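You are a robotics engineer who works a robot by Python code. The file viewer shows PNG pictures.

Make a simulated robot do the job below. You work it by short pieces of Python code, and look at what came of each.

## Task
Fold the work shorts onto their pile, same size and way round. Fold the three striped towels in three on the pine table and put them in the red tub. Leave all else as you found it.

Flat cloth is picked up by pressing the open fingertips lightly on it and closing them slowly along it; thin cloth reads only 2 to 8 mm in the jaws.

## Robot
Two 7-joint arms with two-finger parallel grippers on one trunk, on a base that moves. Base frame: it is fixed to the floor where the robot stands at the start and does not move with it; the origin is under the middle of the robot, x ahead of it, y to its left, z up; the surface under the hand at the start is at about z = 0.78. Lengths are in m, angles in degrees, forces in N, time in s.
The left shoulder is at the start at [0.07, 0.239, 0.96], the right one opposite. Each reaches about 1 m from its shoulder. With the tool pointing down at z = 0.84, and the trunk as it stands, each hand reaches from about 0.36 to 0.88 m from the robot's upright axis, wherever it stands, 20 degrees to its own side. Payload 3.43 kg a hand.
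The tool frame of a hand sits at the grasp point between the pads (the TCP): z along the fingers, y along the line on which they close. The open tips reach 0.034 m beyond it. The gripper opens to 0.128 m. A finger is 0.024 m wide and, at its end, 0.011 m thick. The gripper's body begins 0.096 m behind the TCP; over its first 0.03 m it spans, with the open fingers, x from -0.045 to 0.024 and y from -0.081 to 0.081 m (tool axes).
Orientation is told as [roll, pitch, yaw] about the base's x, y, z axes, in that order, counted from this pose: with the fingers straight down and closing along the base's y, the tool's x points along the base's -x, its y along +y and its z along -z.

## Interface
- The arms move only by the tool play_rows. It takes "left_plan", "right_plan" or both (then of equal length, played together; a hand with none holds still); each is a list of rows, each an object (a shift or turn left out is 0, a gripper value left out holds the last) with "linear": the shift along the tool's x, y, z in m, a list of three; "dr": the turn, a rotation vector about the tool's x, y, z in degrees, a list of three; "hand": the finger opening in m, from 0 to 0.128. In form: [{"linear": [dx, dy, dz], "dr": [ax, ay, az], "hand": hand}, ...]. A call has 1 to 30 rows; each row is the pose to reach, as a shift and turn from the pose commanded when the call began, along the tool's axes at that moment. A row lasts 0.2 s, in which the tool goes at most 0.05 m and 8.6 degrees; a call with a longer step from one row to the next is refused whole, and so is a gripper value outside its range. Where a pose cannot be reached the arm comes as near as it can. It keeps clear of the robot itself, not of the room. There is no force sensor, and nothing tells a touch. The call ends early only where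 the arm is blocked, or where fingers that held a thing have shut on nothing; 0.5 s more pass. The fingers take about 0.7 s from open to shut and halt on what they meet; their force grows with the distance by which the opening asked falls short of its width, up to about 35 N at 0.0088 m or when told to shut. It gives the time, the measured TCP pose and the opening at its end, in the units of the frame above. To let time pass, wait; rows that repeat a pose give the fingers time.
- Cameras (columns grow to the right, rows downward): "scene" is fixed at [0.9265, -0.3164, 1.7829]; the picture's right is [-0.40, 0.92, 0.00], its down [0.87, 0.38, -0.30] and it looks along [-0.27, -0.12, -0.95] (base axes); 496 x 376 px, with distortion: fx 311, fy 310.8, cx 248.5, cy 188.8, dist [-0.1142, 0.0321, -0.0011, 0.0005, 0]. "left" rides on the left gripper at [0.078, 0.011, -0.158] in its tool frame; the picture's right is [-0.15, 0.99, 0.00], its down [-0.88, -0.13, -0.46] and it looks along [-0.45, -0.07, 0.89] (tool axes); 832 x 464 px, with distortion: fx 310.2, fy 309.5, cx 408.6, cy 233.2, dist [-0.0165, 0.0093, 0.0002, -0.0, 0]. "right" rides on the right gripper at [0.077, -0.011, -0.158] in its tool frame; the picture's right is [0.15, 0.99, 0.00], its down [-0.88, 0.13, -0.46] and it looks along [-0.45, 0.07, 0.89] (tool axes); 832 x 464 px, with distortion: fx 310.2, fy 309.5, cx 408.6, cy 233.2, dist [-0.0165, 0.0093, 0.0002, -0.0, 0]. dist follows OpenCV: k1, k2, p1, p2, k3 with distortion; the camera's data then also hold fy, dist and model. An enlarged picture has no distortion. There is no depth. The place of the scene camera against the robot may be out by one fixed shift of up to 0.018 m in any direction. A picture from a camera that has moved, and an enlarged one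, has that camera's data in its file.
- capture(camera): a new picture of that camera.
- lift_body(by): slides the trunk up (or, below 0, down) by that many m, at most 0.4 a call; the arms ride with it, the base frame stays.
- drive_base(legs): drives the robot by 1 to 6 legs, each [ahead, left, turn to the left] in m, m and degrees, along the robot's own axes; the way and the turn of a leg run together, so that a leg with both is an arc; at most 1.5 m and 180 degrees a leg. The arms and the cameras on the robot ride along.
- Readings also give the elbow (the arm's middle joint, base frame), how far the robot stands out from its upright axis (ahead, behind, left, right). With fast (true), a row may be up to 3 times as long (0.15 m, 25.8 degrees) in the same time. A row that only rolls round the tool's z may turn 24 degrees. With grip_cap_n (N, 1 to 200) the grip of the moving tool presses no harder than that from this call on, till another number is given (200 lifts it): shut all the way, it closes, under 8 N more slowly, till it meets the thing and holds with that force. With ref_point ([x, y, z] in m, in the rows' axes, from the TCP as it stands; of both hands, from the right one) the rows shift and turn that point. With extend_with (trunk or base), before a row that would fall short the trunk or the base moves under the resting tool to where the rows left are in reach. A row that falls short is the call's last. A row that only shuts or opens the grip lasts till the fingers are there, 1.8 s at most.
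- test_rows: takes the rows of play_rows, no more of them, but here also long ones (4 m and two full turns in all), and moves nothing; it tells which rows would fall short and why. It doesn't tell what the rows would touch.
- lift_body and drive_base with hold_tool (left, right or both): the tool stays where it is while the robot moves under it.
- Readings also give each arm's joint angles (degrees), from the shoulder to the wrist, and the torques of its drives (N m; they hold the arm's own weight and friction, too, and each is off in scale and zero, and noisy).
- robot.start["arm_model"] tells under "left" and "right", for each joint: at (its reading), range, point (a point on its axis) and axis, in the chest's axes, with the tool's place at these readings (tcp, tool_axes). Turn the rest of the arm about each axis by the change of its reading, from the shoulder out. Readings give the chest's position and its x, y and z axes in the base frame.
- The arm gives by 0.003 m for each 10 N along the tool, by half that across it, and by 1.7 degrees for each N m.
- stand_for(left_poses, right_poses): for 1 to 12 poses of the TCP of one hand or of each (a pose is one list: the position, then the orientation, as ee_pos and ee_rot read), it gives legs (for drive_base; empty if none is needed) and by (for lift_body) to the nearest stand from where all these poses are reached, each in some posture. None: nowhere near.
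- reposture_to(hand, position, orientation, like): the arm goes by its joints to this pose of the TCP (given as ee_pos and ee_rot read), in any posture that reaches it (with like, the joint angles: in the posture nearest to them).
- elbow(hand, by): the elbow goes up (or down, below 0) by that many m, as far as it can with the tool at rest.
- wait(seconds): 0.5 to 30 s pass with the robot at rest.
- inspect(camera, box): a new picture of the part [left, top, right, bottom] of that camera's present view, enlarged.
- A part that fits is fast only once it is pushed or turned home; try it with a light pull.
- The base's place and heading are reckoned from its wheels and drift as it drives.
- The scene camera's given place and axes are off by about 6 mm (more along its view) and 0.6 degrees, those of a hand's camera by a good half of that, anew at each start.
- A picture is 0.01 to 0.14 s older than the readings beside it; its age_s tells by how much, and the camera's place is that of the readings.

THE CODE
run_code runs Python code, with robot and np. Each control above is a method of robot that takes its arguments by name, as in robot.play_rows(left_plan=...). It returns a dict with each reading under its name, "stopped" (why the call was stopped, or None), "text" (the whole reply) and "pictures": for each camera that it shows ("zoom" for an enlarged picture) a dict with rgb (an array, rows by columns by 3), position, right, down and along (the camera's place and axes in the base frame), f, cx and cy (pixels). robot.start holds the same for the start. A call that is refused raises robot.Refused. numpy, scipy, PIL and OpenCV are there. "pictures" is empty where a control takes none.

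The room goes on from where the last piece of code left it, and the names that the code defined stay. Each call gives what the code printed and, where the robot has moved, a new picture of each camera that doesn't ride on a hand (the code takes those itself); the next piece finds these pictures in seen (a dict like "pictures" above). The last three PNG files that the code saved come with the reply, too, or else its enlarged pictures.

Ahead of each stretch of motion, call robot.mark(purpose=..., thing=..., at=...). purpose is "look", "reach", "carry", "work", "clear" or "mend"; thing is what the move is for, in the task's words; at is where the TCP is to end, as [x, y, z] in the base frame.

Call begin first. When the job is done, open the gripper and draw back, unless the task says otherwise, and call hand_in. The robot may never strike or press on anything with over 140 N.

Request:
begin()

```text
The code runs in /workdir/runs/start0.
time: 0.0
left_ee_pos: [0.5604, -0.0252, 0.9838]
left_ee_rot: [0.0, 0.0, 0.0]
left_gripper_width: 0.1281
left_joint angles: [119.0, 11.2, -91.1, 85.0, -62.1, 96.7, -104.9]
left_joint torques: [23.76, 3.07, 5.27, -4.94, 0.1, 0.12, 0.15]
left_elbow: [0.443, 0.291, 1.167]
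right_ee_pos: [0.3974, -0.4744, 0.9272]
right_ee_rot: [0.0, 0.1, 0.0]
right_gripper_width: 0.1281
right_joint angles: [159.2, 78.1, -132.3, 119.5, -66.6, 106.6, -140.1]
right_joint torques: [11.76, -20.72, 10.31, -2.19, -0.13, -0.14, 0.12]
right_elbow: [0.13, -0.654, 1.0571]
trunk travel left (down, up): [-0.44, 0.5]
robot x, y, heading: [0.0026, 0.0005, -0.0]
stands out: [0.61, 0.3, 0.36, 0.74]
chest position: [0.0032, -0.0019, 0.96]
chest axes: [[1.0, 0.0, -0.0033], [0.0, 1.0, 0.0019], [0.0033, -0.0019, 1.0]]
at 0 s; pictures: scene
```

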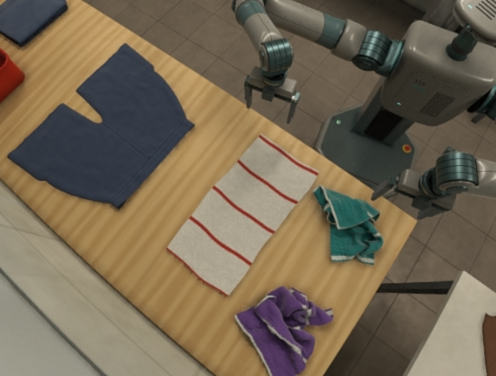

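```python
from PIL import Image
import cv2
print(robot.start.keys())
print(robot.start['arm_model'])
def save(p,name,scale=1):
    im=Image.fromarray(np.asarray(p['rgb']).astype(np.uint8))
    if scale!=1: im=im.resize((int(im.width*scale),int(im.height*scale)),Image.LANCZOS)
    im.save(name)
for c in ['left','right']:
    r=robot.capture(camera=c)
    p=r['pictures'][c]
    print({k:v for k,v in p.items() if k!='rgb'})
    save(p,c+'.png',1.5)
r=robot.capture(camera='scene'); p=r['pictures']['scene']; save(p,'scene.png',3)
print({k:v for k,v in p.items() if k!='rgb'})
```

```text
dict_keys(['stopped', 'text', 'time', 'left_ee_pos', 'left_ee_rot', 'left_gripper_width', 'left_joint angles', 'left_joint torques', 'left_elbow', 'right_ee_pos', 'right_ee_rot', 'right_gripper_width', 'right_joint angles', 'right_joint torques', 'right_elbow', 'trunk travel left (down, up)', 'robot x, y, heading', 'stands out', 'chest position', 'chest axes', 'pictures', 'arm_model'])
{'left': {'at': [119.0, 11.23, -91.09, 84.95, -62.13, 96.74, -104.85], 'range': [[-66.0, 170.0], [-23.0, 147.0], [-147.0, 147.0], [2.0, 144.0], [-164.0, 164.0], [-115.0, 115.0], [-172.0, 172.0]], 'point': [[0.0668, 0.1651, 0.0003], [0.0668, 0.2413, 0.0001], [0.1769, 0.2664, 0.0615], [0.4395, 0.2931, 0.2075], [0.4942, 0.1989, 0.2359], [0.5523, -0.0207, 0.2639], [0.5527, -0.0208, 0.2089]], 'axis': [[0.0, -1.0, 0.0019], [-0.4877, 0.0017, 0.873], [-0.8563, -0.1957, -0.478], [0.4844, 0.017, -0.8747], [-0.2539, 0.9595, -0.122], [0.9665, 0.2565, 0.0057], [-0.0067, 0.0031, 1.0]], 'slides': [False, False, False, False, False, False, False], 'tcp': [0.5539, -0.0214, 0.0279], 'tool_axes': [[-1.0, -0.0001, -0.0067], [-0.0001, 1.0, -0.0031], [0.0067, -0.0031, -1.0]]}, 'right': {'at': [159.2, 78.12, -132.3, 119.53, -66.6, 106.64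, -140.12], 'range': [[-66.0, 170.0], [-23.0, 147.0], [-147.0, 147.0], [2.0, 144.0], [-164.0, 164.0], [-115.0, 115.0], [-172.0, 172.0]], 'point': [[0.0668, -0.1614, 0.0009], [0.0668, -0.2376, 0.001], [0.0761, -0.3633, 0.026], [0.1267, -0.6517, 0.0987], [0.2221, -0.6107, 0.1423], [0.3901, -0.4699, 0.208], [0.3904, -0.4701, 0.153]], 'axis': [[0.0, -1.0, 0.0019], [0.936, -0.0007, -0.3521], [0.0724, -0.9782, 0.1945], [-0.4604, 0.1402, 0.8766], [0.7341, 0.6154, 0.2872], [-0.6409, 0.7676, -0.0064], [0.0048, -0.0043, -1.0]], 'slides': [False, False, False, False, False, False, False], 'tcp': [0.3913, -0.4709, -0.028], 'tool_axes': [[-1.0, 0.0004, -0.0048], [0.0004, 1.0, -0.0043], [0.0048, -0.0043, -1.0]]}}
{'position': array([ 0.4841, -0.0146,  1.1422]), 'right': array([1.469e-01, 9.891e-01, 9.000e-04]), 'down': array([ 0.8796, -0.1311,  0.4574]), 'along': array([ 0.4525, -0.0665, -0.8892]), 'f': 310.2, 'cx': 408.6, 'cy': 233.2, 'fy': 309.5, 'dist': array([-0.0165,  0.0093,  0.0002, -0.    ,  0.    ]), 'model': 'radial', 'age_s': 0.032}
{'position': array([ 0.3203, -0.4857,  1.0868]), 'right': array([-1.457e-01,  9.894e-01, -7.000e-04]), 'down': array([0.8805, 0.1299, 0.4559]), 'along': array([ 0.451 ,  0.0657, -0.8901]), 'f': 310.2, 'cx': 408.6, 'cy': 233.2, 'fy': 309.5, 'dist': array([-0.0165,  0.0093,  0.0002, -0.    ,  0.    ]), 'model': 'radial', 'age_s': 0.041}
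{'position': array([ 0.9265, -0.3164,  1.7829]), 'right': array([-0.4002,  0.9164,  0.    ]), 'down': array([ 0.8746,  0.382 , -0.2985]), 'along': array([-0.2735, -0.1195, -0.9544]), 'f': 311.0, 'cx': 248.5, 'cy': 188.8, 'fy': 310.8, 'dist': array([-0.1142,  0.0321, -0.0011,  0.0005,  0.    ]), 'model': 'radial', 'age_s': 0.033}
at 0 s; pictures: left.png, right.png, scene.png
```

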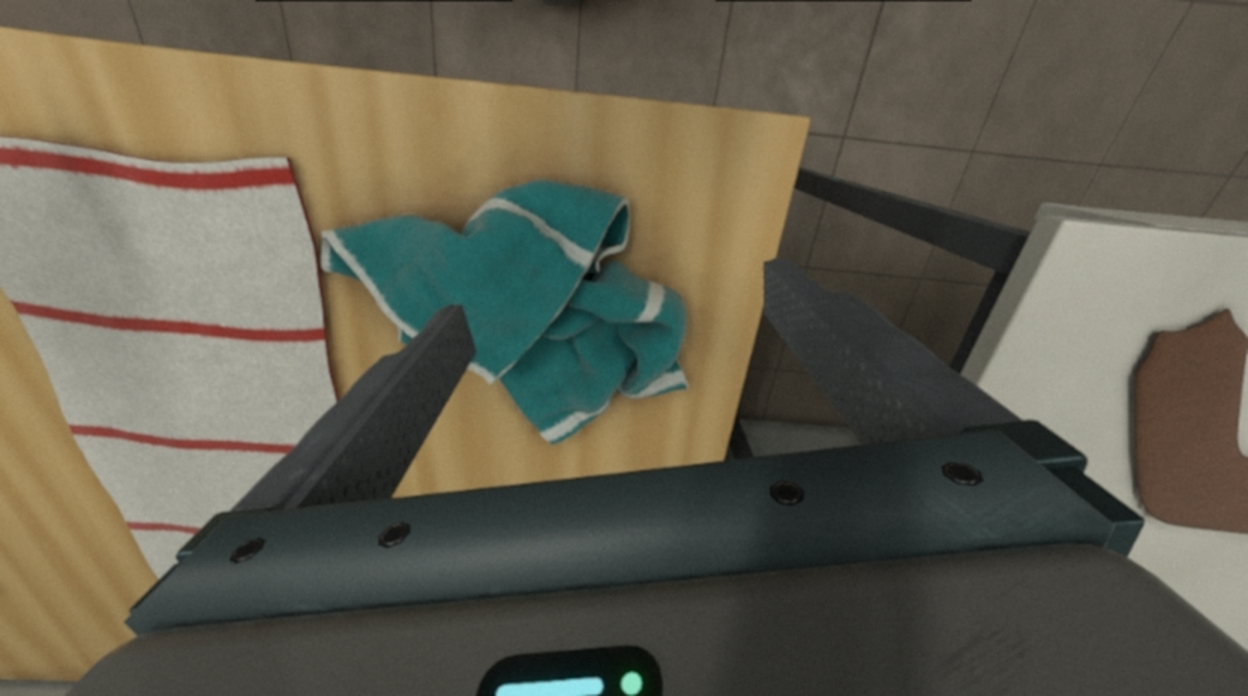

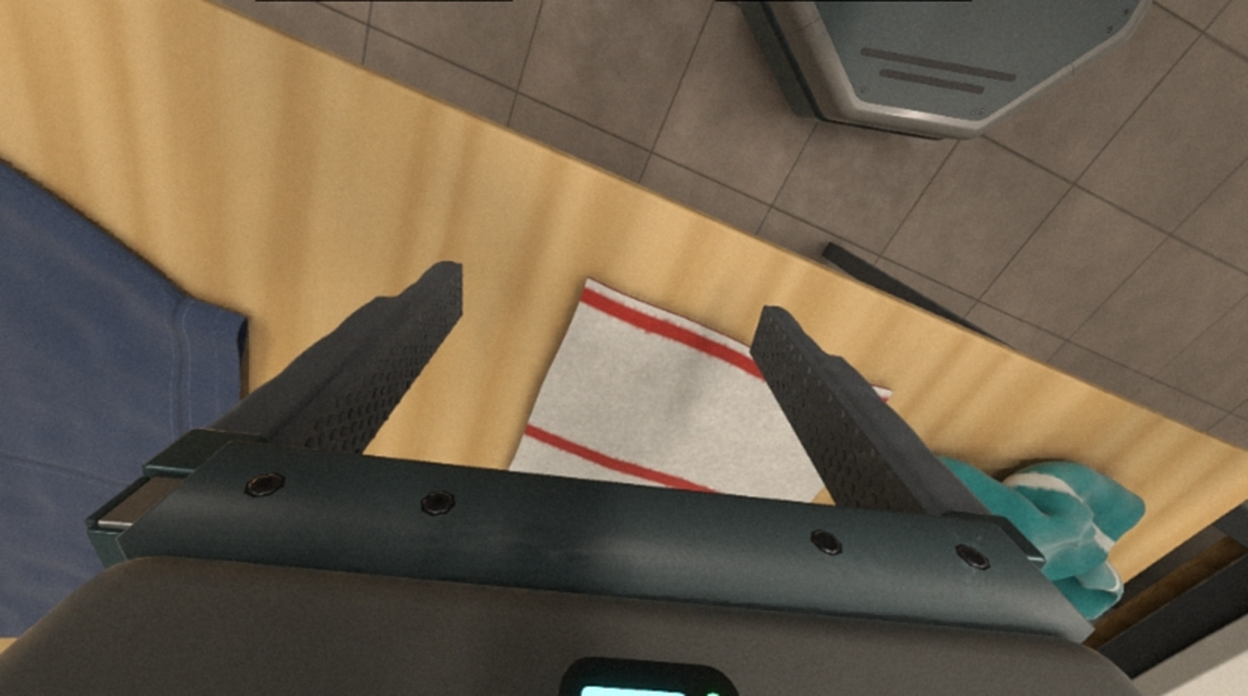

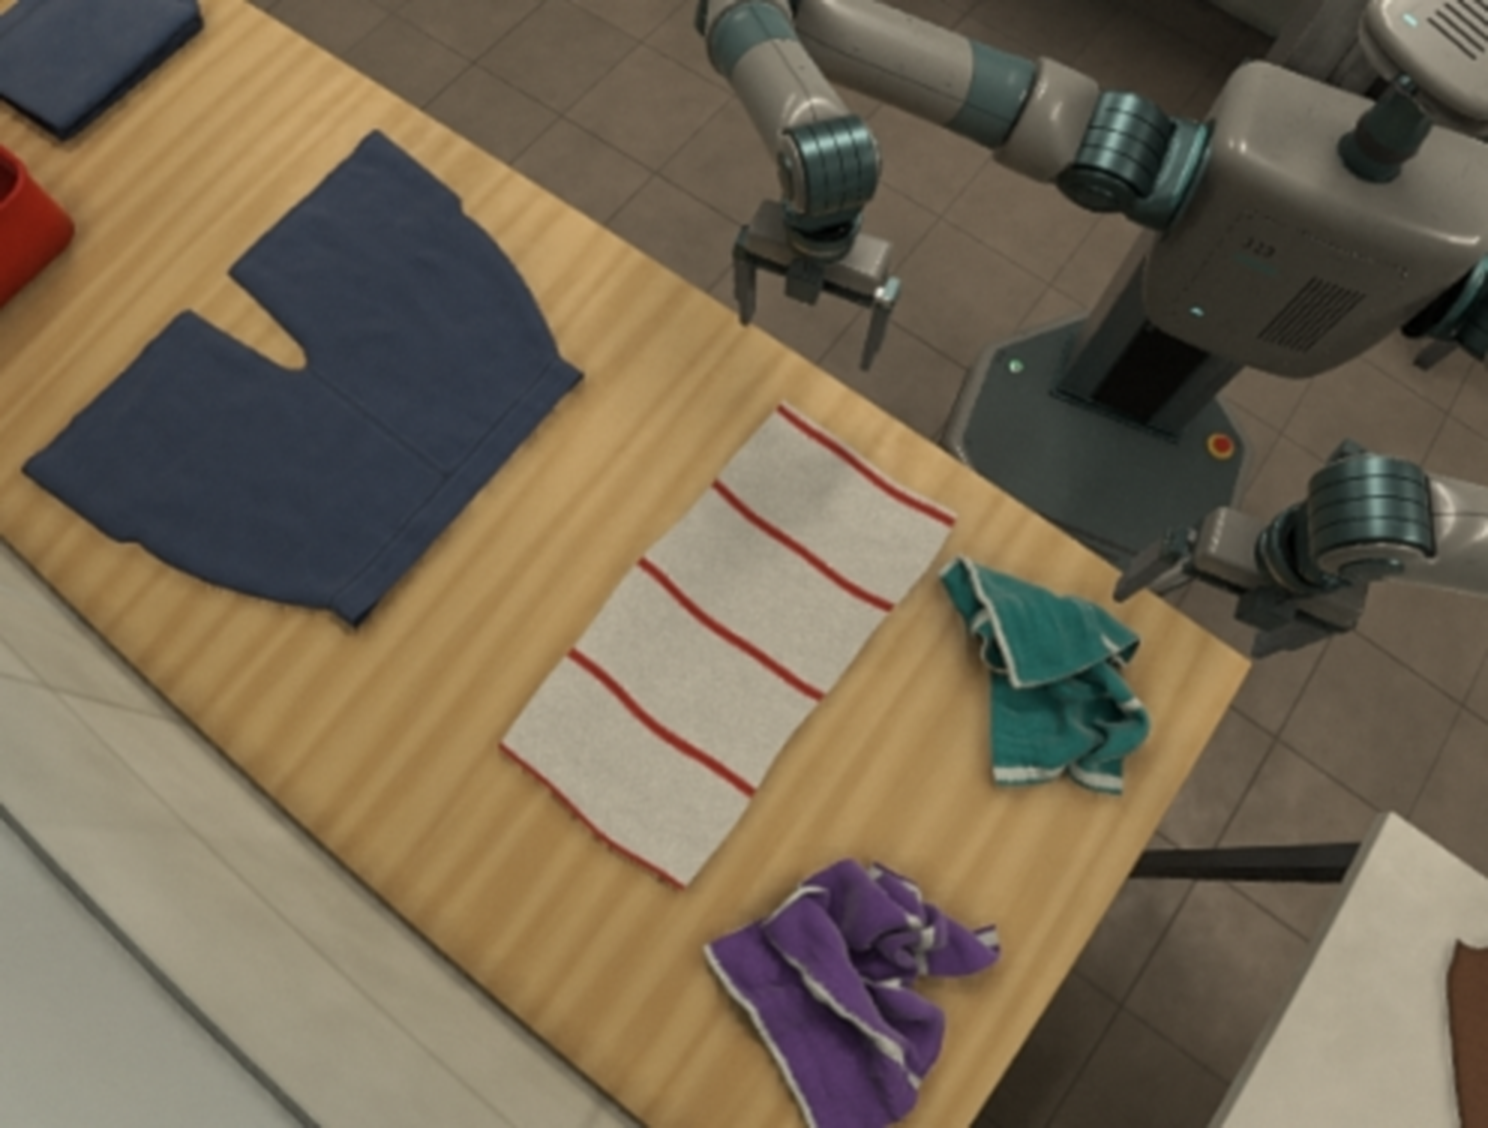

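```python
from scipy.spatial.transform import Rotation as Rot
from PIL import ImageDraw
def KD(p):
    K=np.array([[p['f'],0,p['cx']],[0,p.get('fy',p['f']),p['cy']],[0,0,1.]])
    d=np.array(p['dist'],float) if p.get('dist') is not None else np.zeros(5)
    return K,d
def Rc(p): return np.array([p['right'],p['down'],p['along']],float)
def ray(p,uv):
    K,d=KD(p)
    n=cv2.undistortPointsIter(np.array(uv,float).reshape(-1,1,2),K,d,None,None,(3,100,1e-9)).reshape(-1,2)
    v=np.c_[n,np.ones(len(n))]@Rc(p)
    return v
def px2w(p,uv,z=0.78):
    v=ray(p,uv); o=np.array(p['position'],float)
    return o+v*((z-o[2])/v[:,2])[:,None]
def w2px(p,P):
    K,d=KD(p); P=np.array(P,float).reshape(-1,3)
    c=(P-np.array(p['position']))@Rc(p).T
    x=c[:,0]/c[:,2]; y=c[:,1]/c[:,2]; r2=x*x+y*y
    k1,k2,p1,p2,k3=d
    rad=1+k1*r2+k2*r2**2+k3*r2**3
    xd=x*rad+2*p1*x*y+p2*(r2+2*x*x); yd=y*rad+p1*(r2+2*y*y)+2*p2*x*y
    uv=np.c_[K[0,0]*xd+K[0,2],K[1,1]*yd+K[1,2]]
    uv[(c[:,2]<=0.01)|(r2>4)]=-1e4
    return uv
def ortho(p,xr,yr,z=0.78,res=0.001,name=None,grid=0.1,pts=None):
    # image up = +x, left = +y
    xs=np.arange(xr[1],xr[0],-res); ys=np.arange(yr[1],yr[0],-res)
    X,Y=np.meshgrid(xs,ys,indexing='ij')
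    uv=w2px(p,np.c_[X.ravel(),Y.ravel(),np.full(X.size,z)]).astype(np.float32)
    im=cv2.remap(np.asarray(p['rgb']).astype(np.uint8),uv[:,0].reshape(X.shape),uv[:,1].reshape(X.shape),cv2.INTER_CUBIC)
    if name:
        I=Image.fromarray(im).convert('RGBA'); O=Image.new('RGBA',I.size,(0,0,0,0)); D=ImageDraw.Draw(O)
        if grid:
            for x in np.arange(np.ceil(xr[0]/grid)*grid,xr[1],grid):
                r=(xr[1]-x)/res; D.line([(0,r),(I.width,r)],fill=(0,255,255,90)); D.text((2,r+1),f'{x:.2f}',fill=(255,255,0,255))
            for y in np.arange(np.ceil(yr[0]/grid)*grid,yr[1],grid):
                c=(yr[1]-y)/res; D.line([(c,0),(c,I.height)],fill=(0,255,255,90)); D.text((c+2,2),f'{y:.2f}',fill=(255,255,0,255))
        if pts is not None:
            for q in pts:
                r=(xr[1]-q[0])/res; c=(yr[1]-q[1])/res
                D.ellipse([c-3,r-3,c+3,r+3],outline=(0,255,0,255))
        Image.alpha_composite(I,O).convert('RGB').save(name)
    return im
S0=robot.capture(camera='scene')['pictures']['scene']
L0=robot.capture(camera='left')['pictures']['left']
R0=robot.capture(camera='right')['pictures']['right']
ortho(S0,(0.1,1.4),(-1.6,0.4),res=0.0014,name='o.png')
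print(px2w(S0,np.array([[1250,660],[243,0],[970,1127],[0,540],[650,1127]])/3))
print(px2w(L0,np.array([[809,117],[0,27],[726,458]])/1.5))
print('towel scene',px2w(S0,np.array([[781,402],[955,517],[684,888],[500,745]])/3))
print('towel L',px2w(L0,np.array([[288,157]])/1.5))
print('towel R',px2w(R0,np.array([[588,279],[891,390]])/1.5))
```

```text
[[ 0.51319468  0.12396169  0.78      ]
 [ 0.12045622 -1.50018522  0.78      ]
 [ 1.08255389 -0.00672417  0.78      ]
 [ 0.97291117 -1.28824074  0.78      ]
 [ 1.20666947 -0.29672441  0.78      ]]
[[ 0.50710815  0.12090498  0.78      ]
 [ 0.38002503 -0.39554013  0.78      ]
 [ 0.80526518  0.05194795  0.78      ]]
towel scene [[ 0.43322385 -0.48558098  0.78      ]
 [ 0.48792282 -0.24469956  0.78      ]
 [ 0.98297874 -0.36098594  0.78      ]
 [ 0.9294522  -0.60332711  0.78      ]]
towel L [[ 0.47780038 -0.25151115  0.78      ]]
towel R [[ 0.42402963 -0.48796768  0.78      ]
 [ 0.47896454 -0.24369754  0.78      ]]
at 0 s; pictures: o.png
```

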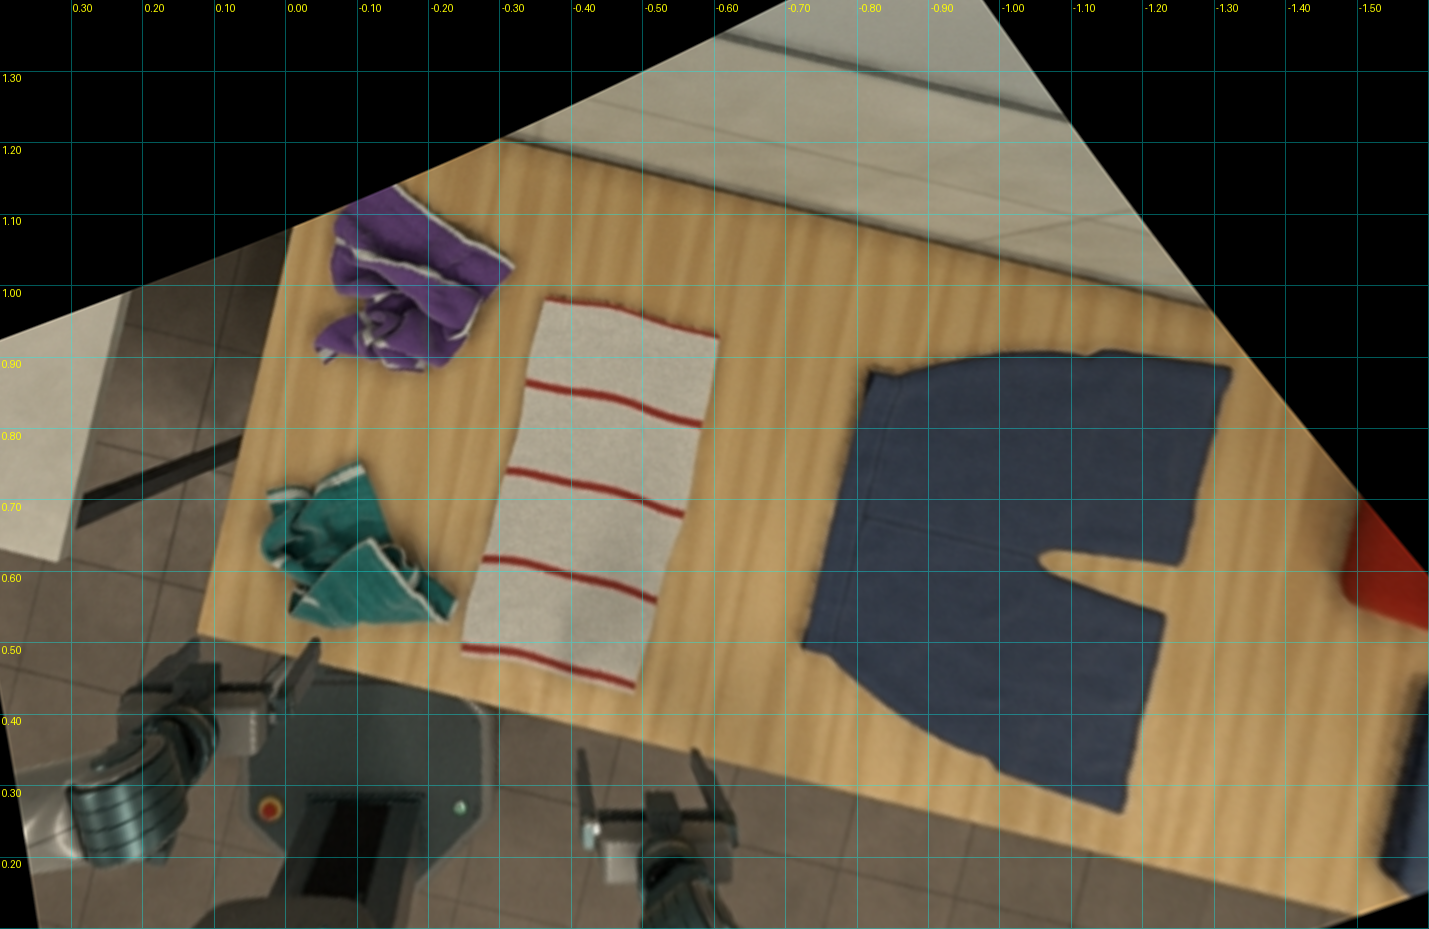

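```python
def zoom(cam,box,name=None):
    r=robot.inspect(camera=cam,box=box); p=r['pictures']['zoom']
    if name: save(p,name)
    return p
z1=zoom('scene',[0,0,110,110],'z1.png')
z2=zoom('scene',[300,170,400,275],'z2.png')
z3=zoom('scene',[225,275,345,376],'z3.png')
print({k:v for k,v in z1.items() if k!='rgb'}, z1['rgb'].shape)
```

```text
{'position': array([ 0.9265, -0.3164,  1.7829]), 'right': array([-0.4002,  0.9164,  0.    ]), 'down': array([ 0.8746,  0.382 , -0.2985]), 'along': array([-0.2735, -0.1195, -0.9544]), 'f': 924.4, 'cx': 823.6, 'cy': 616.2, 'age_s': 0.033} (375, 496, 3)
at 0 s; pictures: z1.png, z2.png, z3.png
```

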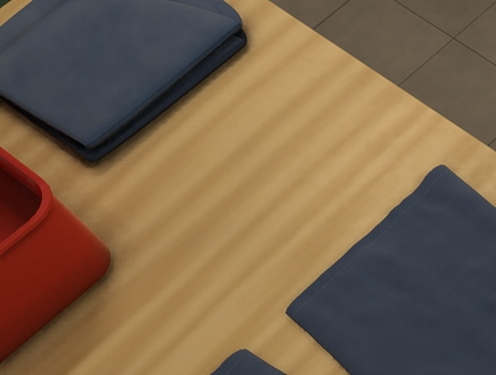

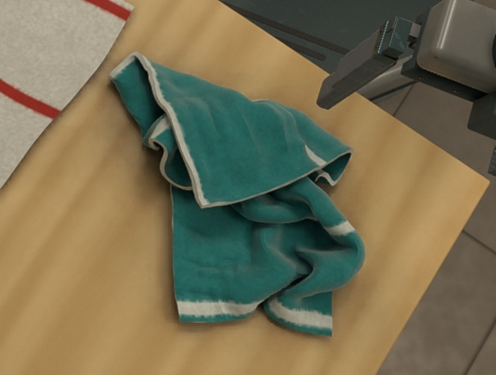

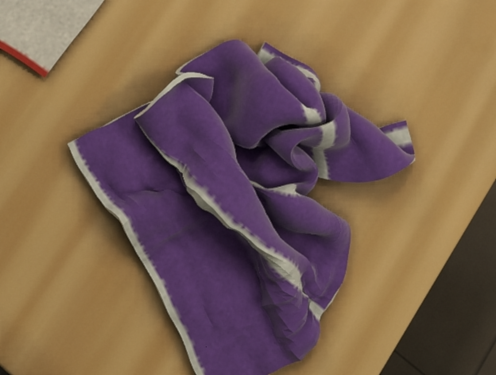

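```python
TA=np.radians(-13.6)
U=np.array([np.cos(TA),np.sin(TA),0]); V=np.array([-np.sin(TA),np.cos(TA),0]); Z=np.array([0,0,1.])
def T2W(u,v,z=0.78): return u*U+v*V+z*Z
def W2T(P):
    P=np.array(P,float); return np.stack([P@U,P@V,P[...,2]],-1)
def px2t(p,uv,z=0.78): return W2T(px2w(p,uv,z))
def tortho(ps,ur,vr,z=0.78,res=0.001,name=None,grid=0.1,pts=None,gain=1.0,gamma=1.0):
    if isinstance(ps,dict): ps=[ps]
    us=np.arange(ur[1],ur[0],-res); vs=np.arange(vr[1],vr[0],-res)
    A,B=np.meshgrid(us,vs,indexing='ij')
    P=A.reshape(-1,1)*U+B.reshape(-1,1)*V+z*Z
    out=np.zeros(A.shape+(3,),np.uint8)
    for p in ps:
        uv=w2px(p,P).astype(np.float32); h,w=p['rgb'].shape[:2]
        mx=uv[:,0].reshape(A.shape); my=uv[:,1].reshape(A.shape)
        im=cv2.remap(np.asarray(p['rgb']).astype(np.uint8),mx,my,cv2.INTER_CUBIC)
        m=(mx>1)&(mx<w-2)&(my>1)&(my<h-2); out[m]=im[m]
    if name:
        o2=np.clip(255*(out/255.)**gamma*gain,0,255).astype(np.uint8)
        I=Image.fromarray(o2).convert('RGBA'); O=Image.new('RGBA',I.size,(0,0,0,0)); D=ImageDraw.Draw(O)
        if grid:
            for x in np.arange(np.ceil(ur[0]/grid)*grid,ur[1],grid):
                r=(ur[1]-x)/res; D.line([(0,r),(I.width,r)],fill=(0,255,255,70)); D.text((2,r+1),f'{x:.2f}',fill=(255,255,0,255))
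            for y in np.arange(np.ceil(vr[0]/grid)*grid,vr[1],grid):
                c=(vr[1]-y)/res; D.line([(c,0),(c,I.height)],fill=(0,255,255,70)); D.text((c+2,2),f'{y:.2f}',fill=(255,255,0,255))
        if pts is not None:
            for q in pts:
                r=(ur[1]-q[0])/res; c=(vr[1]-q[1])/res
                D.ellipse([c-3,r-3,c+3,r+3],outline=(0,255,0,255))
        Image.alpha_composite(I,O).convert('RGB').save(name)
    return out
def mosaic(ur,vr,z=0.78,w=124,h=94):
    P=[T2W(u,v,z) for u in np.linspace(*ur,12) for v in np.linspace(*vr,12)]
    uv=w2px(S0,P); ps=[robot.capture(camera='scene')['pictures']['scene']]
    x0,y0=np.clip(uv.min(0),0,None); x1,y1=np.minimum(uv.max(0),[496,376])
    for y in np.arange(y0,y1,h-12):
        for x in np.arange(x0,x1,w-12):
            xx=min(x,496-w); yy=min(y,376-h)
            if ((uv[:,0]>xx-5)&(uv[:,0]<xx+w+5)&(uv[:,1]>yy-5)&(uv[:,1]<yy+h+5)).any():
                ps.append(zoom('scene',[int(xx),int(yy),int(xx+w),int(yy+h)]))
    return ps
M0=mosaic((0.42,1.3),(-1.8,0.3))
print(len(M0))
tortho(M0,(0.4,1.3),(-1.8,-0.5),name='o1.png',gamma=0.7)
tortho(M0,(0.4,1.3),(-0.6,0.35),name='o2.png')
z1=zoom('scene',[0,0,75,55]); a=z1['rgb']/255.
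Image.fromarray(np.clip(255*a**0.6,0,255).astype(np.uint8)).resize((1240,940),Image.LANCZOS).save('z1.png')
```

```text
20
at 0 s; pictures: o1.png, o2.png, z1.png
```

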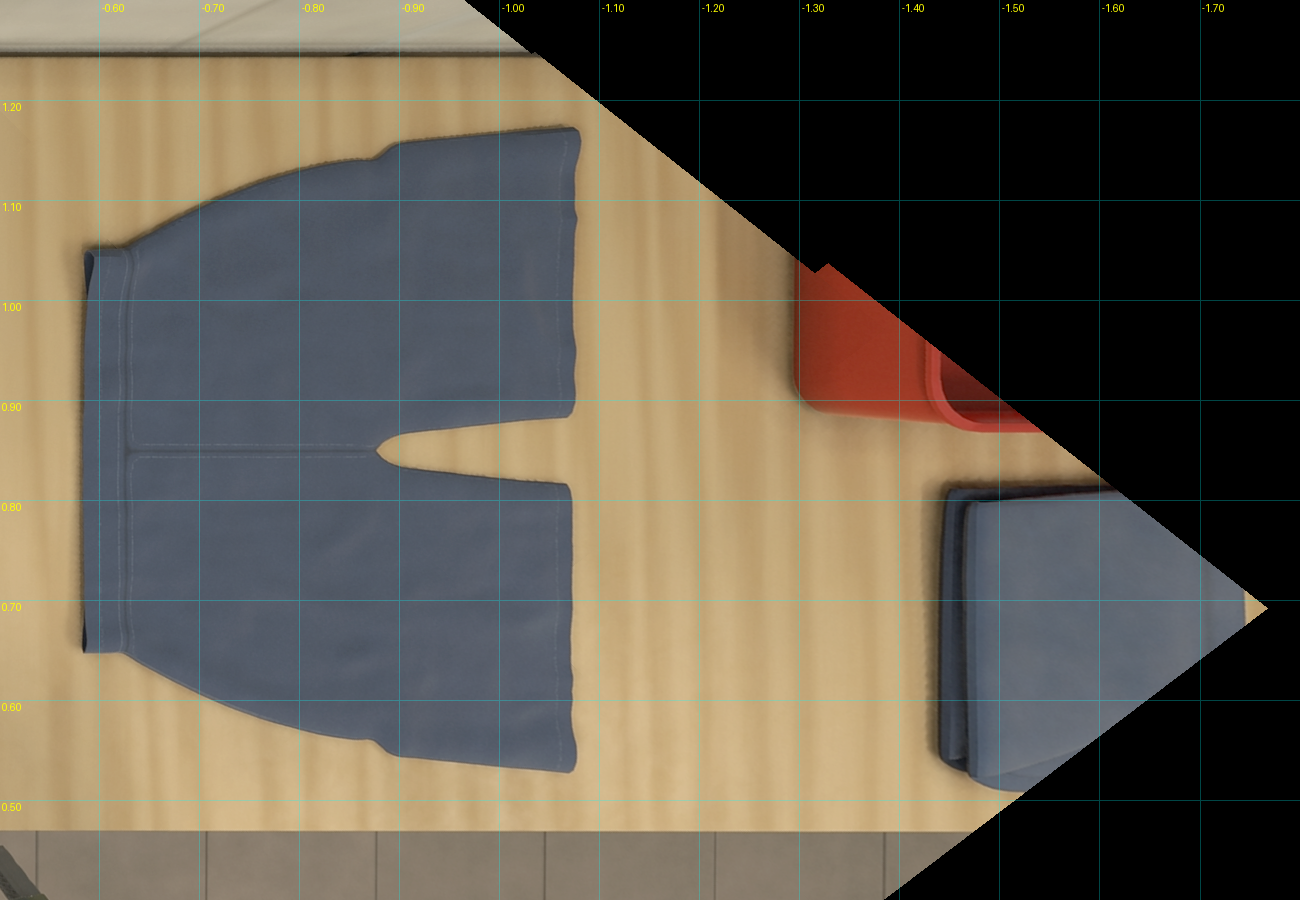

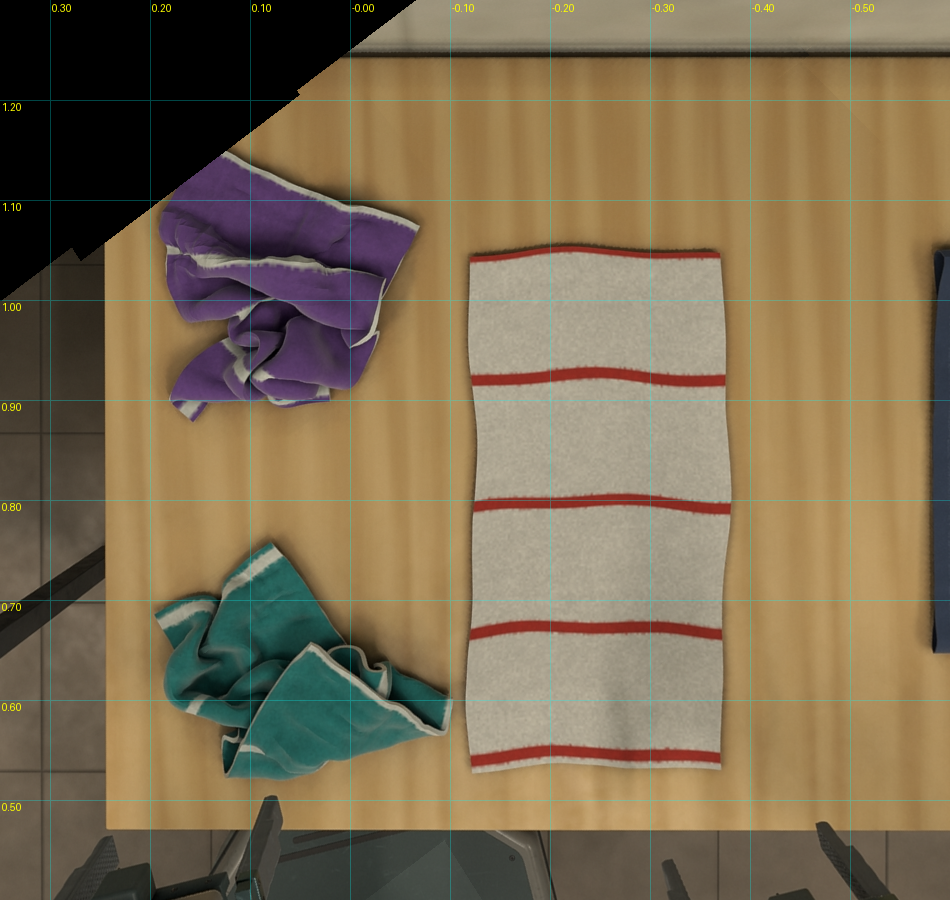

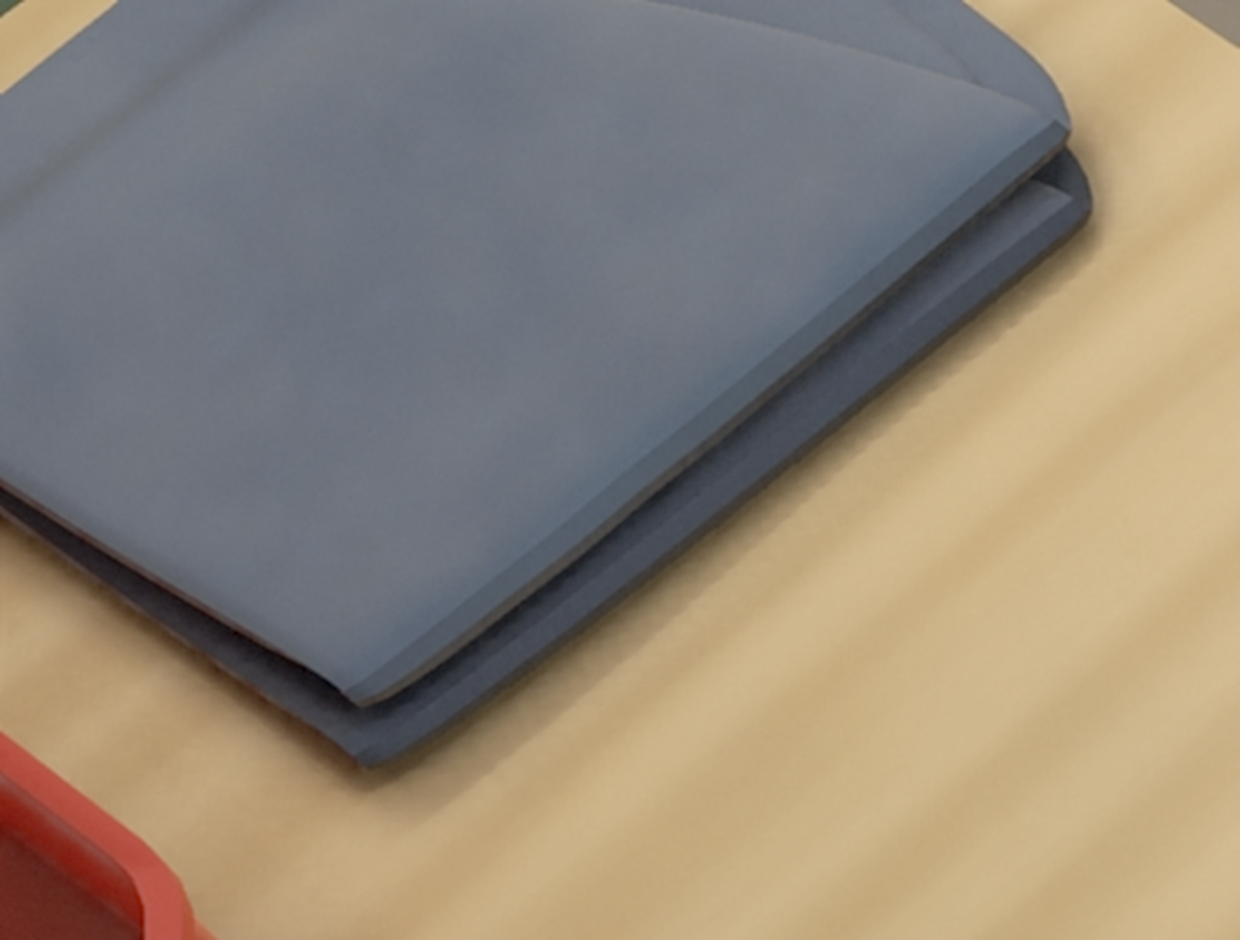

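```python
zb=zoom('scene',[300,0,496,200]); save(zb,'z1.png',2.5)
zr=zoom('right',[440,0,832,260]); save(zr,'z2.png',1.5)
zf=zoom('left',[150,140,700,350]); save(zf,'z3.png',1.5)
```

```text
at 0 s; pictures: z1.png, z2.png, z3.png
```

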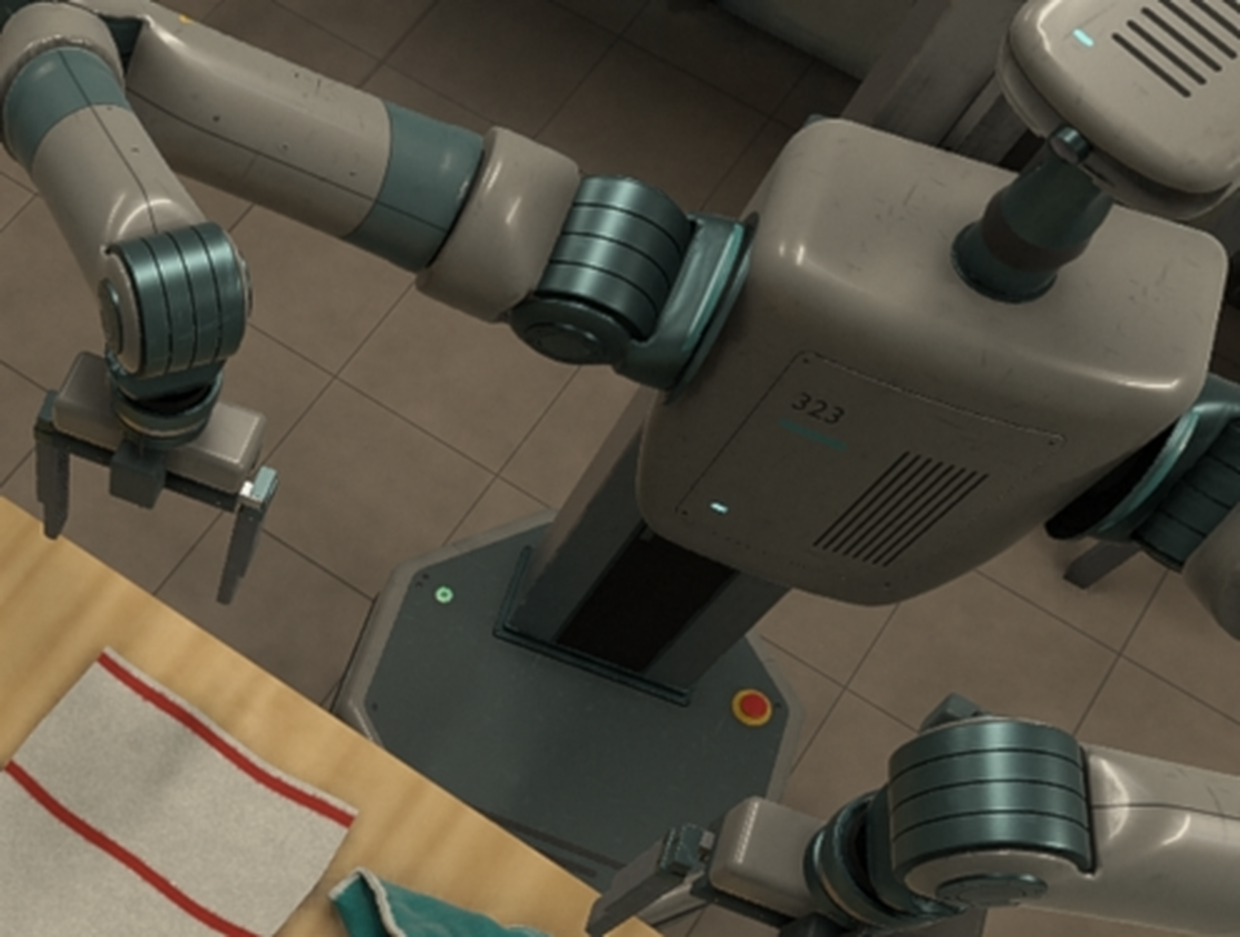

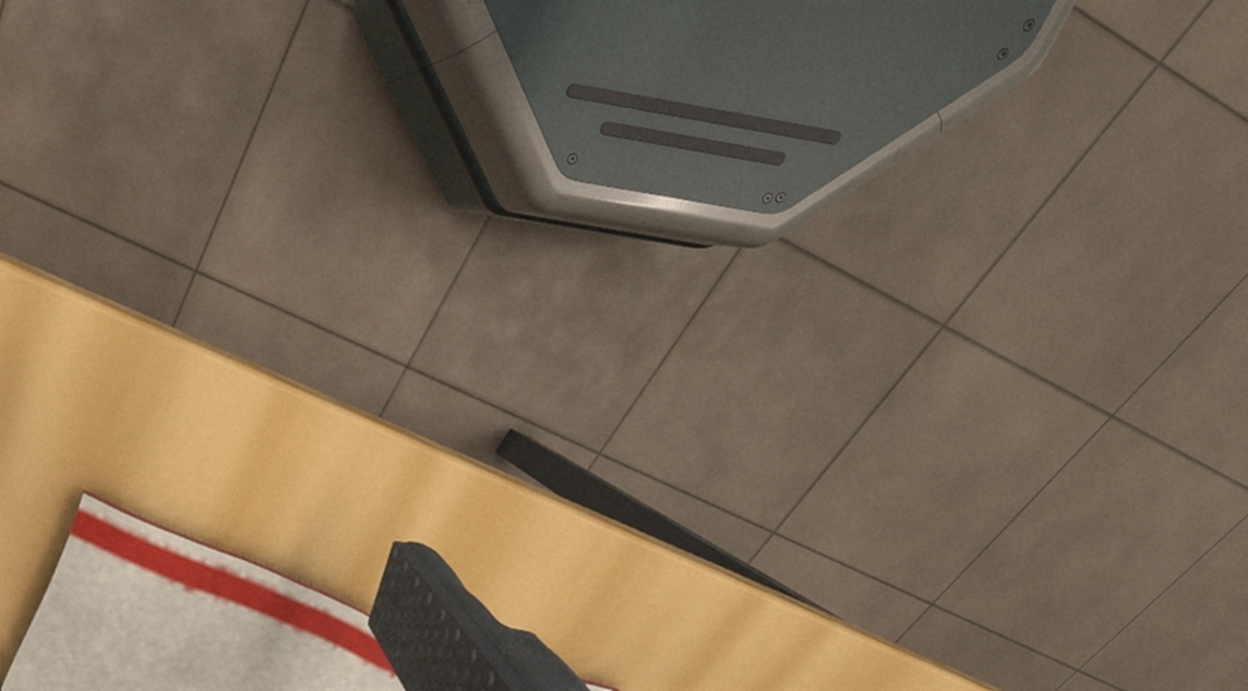

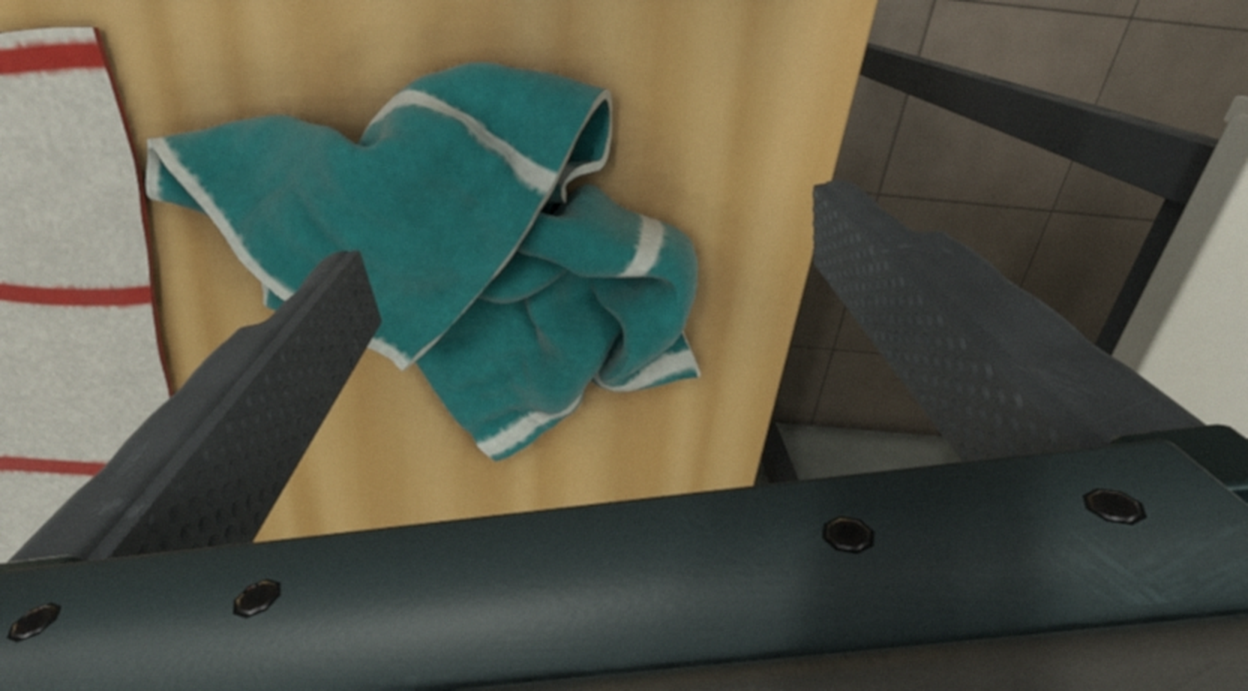

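```python
from scipy.optimize import least_squares
def sym(p,a,b):
    f=lambda x:np.r_[w2px(p,[x[0],-x[1],x[2]])[0]-a,w2px(p,[x[0],x[1],x[2]])[0]-b]
    r=least_squares(f,[0.1,0.1,0.8]); return r.x.round(3),np.abs(r.fun).max().round(1)
for a,b in [((807,360),(1056,440)),((684,512),(886,586)),((640,490),(890,602)),((785,250),(1172,385)),((500,630),(688,698)),((443,594),(751,707))]:
    print(sym(zb,np.array(a)/2.5,np.array(b)/2.5))
print('base front',sym(zr,np.array((560,181))/1.5,np.array((778,214))/1.5))
print('leg foot',px2t(zr,np.array([[511,430],[496,450]])/1.5,0.0))
AM=robot.start['arm_model']
def rotm(ax,a):
    ax=ax/np.linalg.norm(ax); K=np.array([[0,-ax[2],ax[1]],[ax[2],0,-ax[0]],[-ax[1],ax[0],0]])
    return np.eye(3)+np.sin(a)*K+(1-np.cos(a))*K@K
def fk(h,q,full=False):
    m=AM[h]; R=np.eye(3); t=np.zeros(3); pts=[];axs=[]
    for i in range(7):
        p=np.array(m['point'][i]); a=np.array(m['axis'][i])
        pts.append(R@p+t); axs.append(R@a)
        Ri=rotm(a,np.radians(q[i]-m['at'][i])); t=R@(p-Ri@p)+t; R=R@Ri
    P=R@np.array(m['tcp'])+t; Rt=R@np.array(m['tool_axes']).T
    return (P,Rt,np.array(pts),np.array(axs)) if full else (P,Rt)
for h in ['left','right']:
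    P,Rt,pts,axs=fk(h,[0]*7,True); print(h,P.round(3),'\n',Rt.round(2),'\n',pts.round(3),'\n',axs.round(2))
```

```text
(array([0.141, 0.086, 1.007]), np.float64(0.8))
(array([0.139, 0.085, 0.814]), np.float64(0.3))
(array([0.1  , 0.115, 0.761]), np.float64(4.0))
(array([0.095, 0.131, 1.039]), np.float64(1.2))
(array([-0.048,  0.122,  0.266]), np.float64(0.5))
(array([-0.08 ,  0.204,  0.247]), np.float64(0.4))
base front (array([0.1, 0.1, 0.8]), np.float64(10518.7))
leg foot [[0.4862268  0.17807431 0.        ]
 [0.51677777 0.17481167 0.        ]]
left [ 0.07   0.239 -1.001] 
 [[-1.  0.  0.]
 [ 0.  1. -0.]
 [-0. -0. -1.]] 
 [[ 0.067  0.165  0.   ]
 [ 0.067  0.241  0.   ]
 [ 0.067  0.241 -0.128]
 [ 0.101  0.241 -0.428]
 [ 0.068  0.24  -0.536]
 [ 0.069  0.24  -0.765]
 [ 0.069  0.24  -0.82 ]] 
 [[ 0. -1.  0.]
 [ 1.  0.  0.]
 [-0.  0.  1.]
 [ 0. -1.  0.]
 [-0.  0.  1.]
 [ 0. -1.  0.]
 [-0.  0.  1.]]
right [ 0.07 -0.24 -1.  ] 
 [[-1. -0.  0.]
 [-0.  1. -0.]
 [-0. -0. -1.]] 
 [[ 0.067 -0.161  0.001]
 [ 0.067 -0.238  0.001]
 [ 0.067 -0.238 -0.127]
 [ 0.101 -0.238 -0.427]
 [ 0.069 -0.239 -0.535]
 [ 0.069 -0.239 -0.764]
 [ 0.069 -0.239 -0.819]] 
 [[ 0. -1.  0.]
 [-1. -0. -0.]
 [ 0. -0. -1.]
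 [ 0. -1.  0.]
 [ 0. -0. -1.]
 [ 0. -1.  0.]
 [ 0. -0. -1.]]
at 0 s; pictures: none, as the robot has not moved
```

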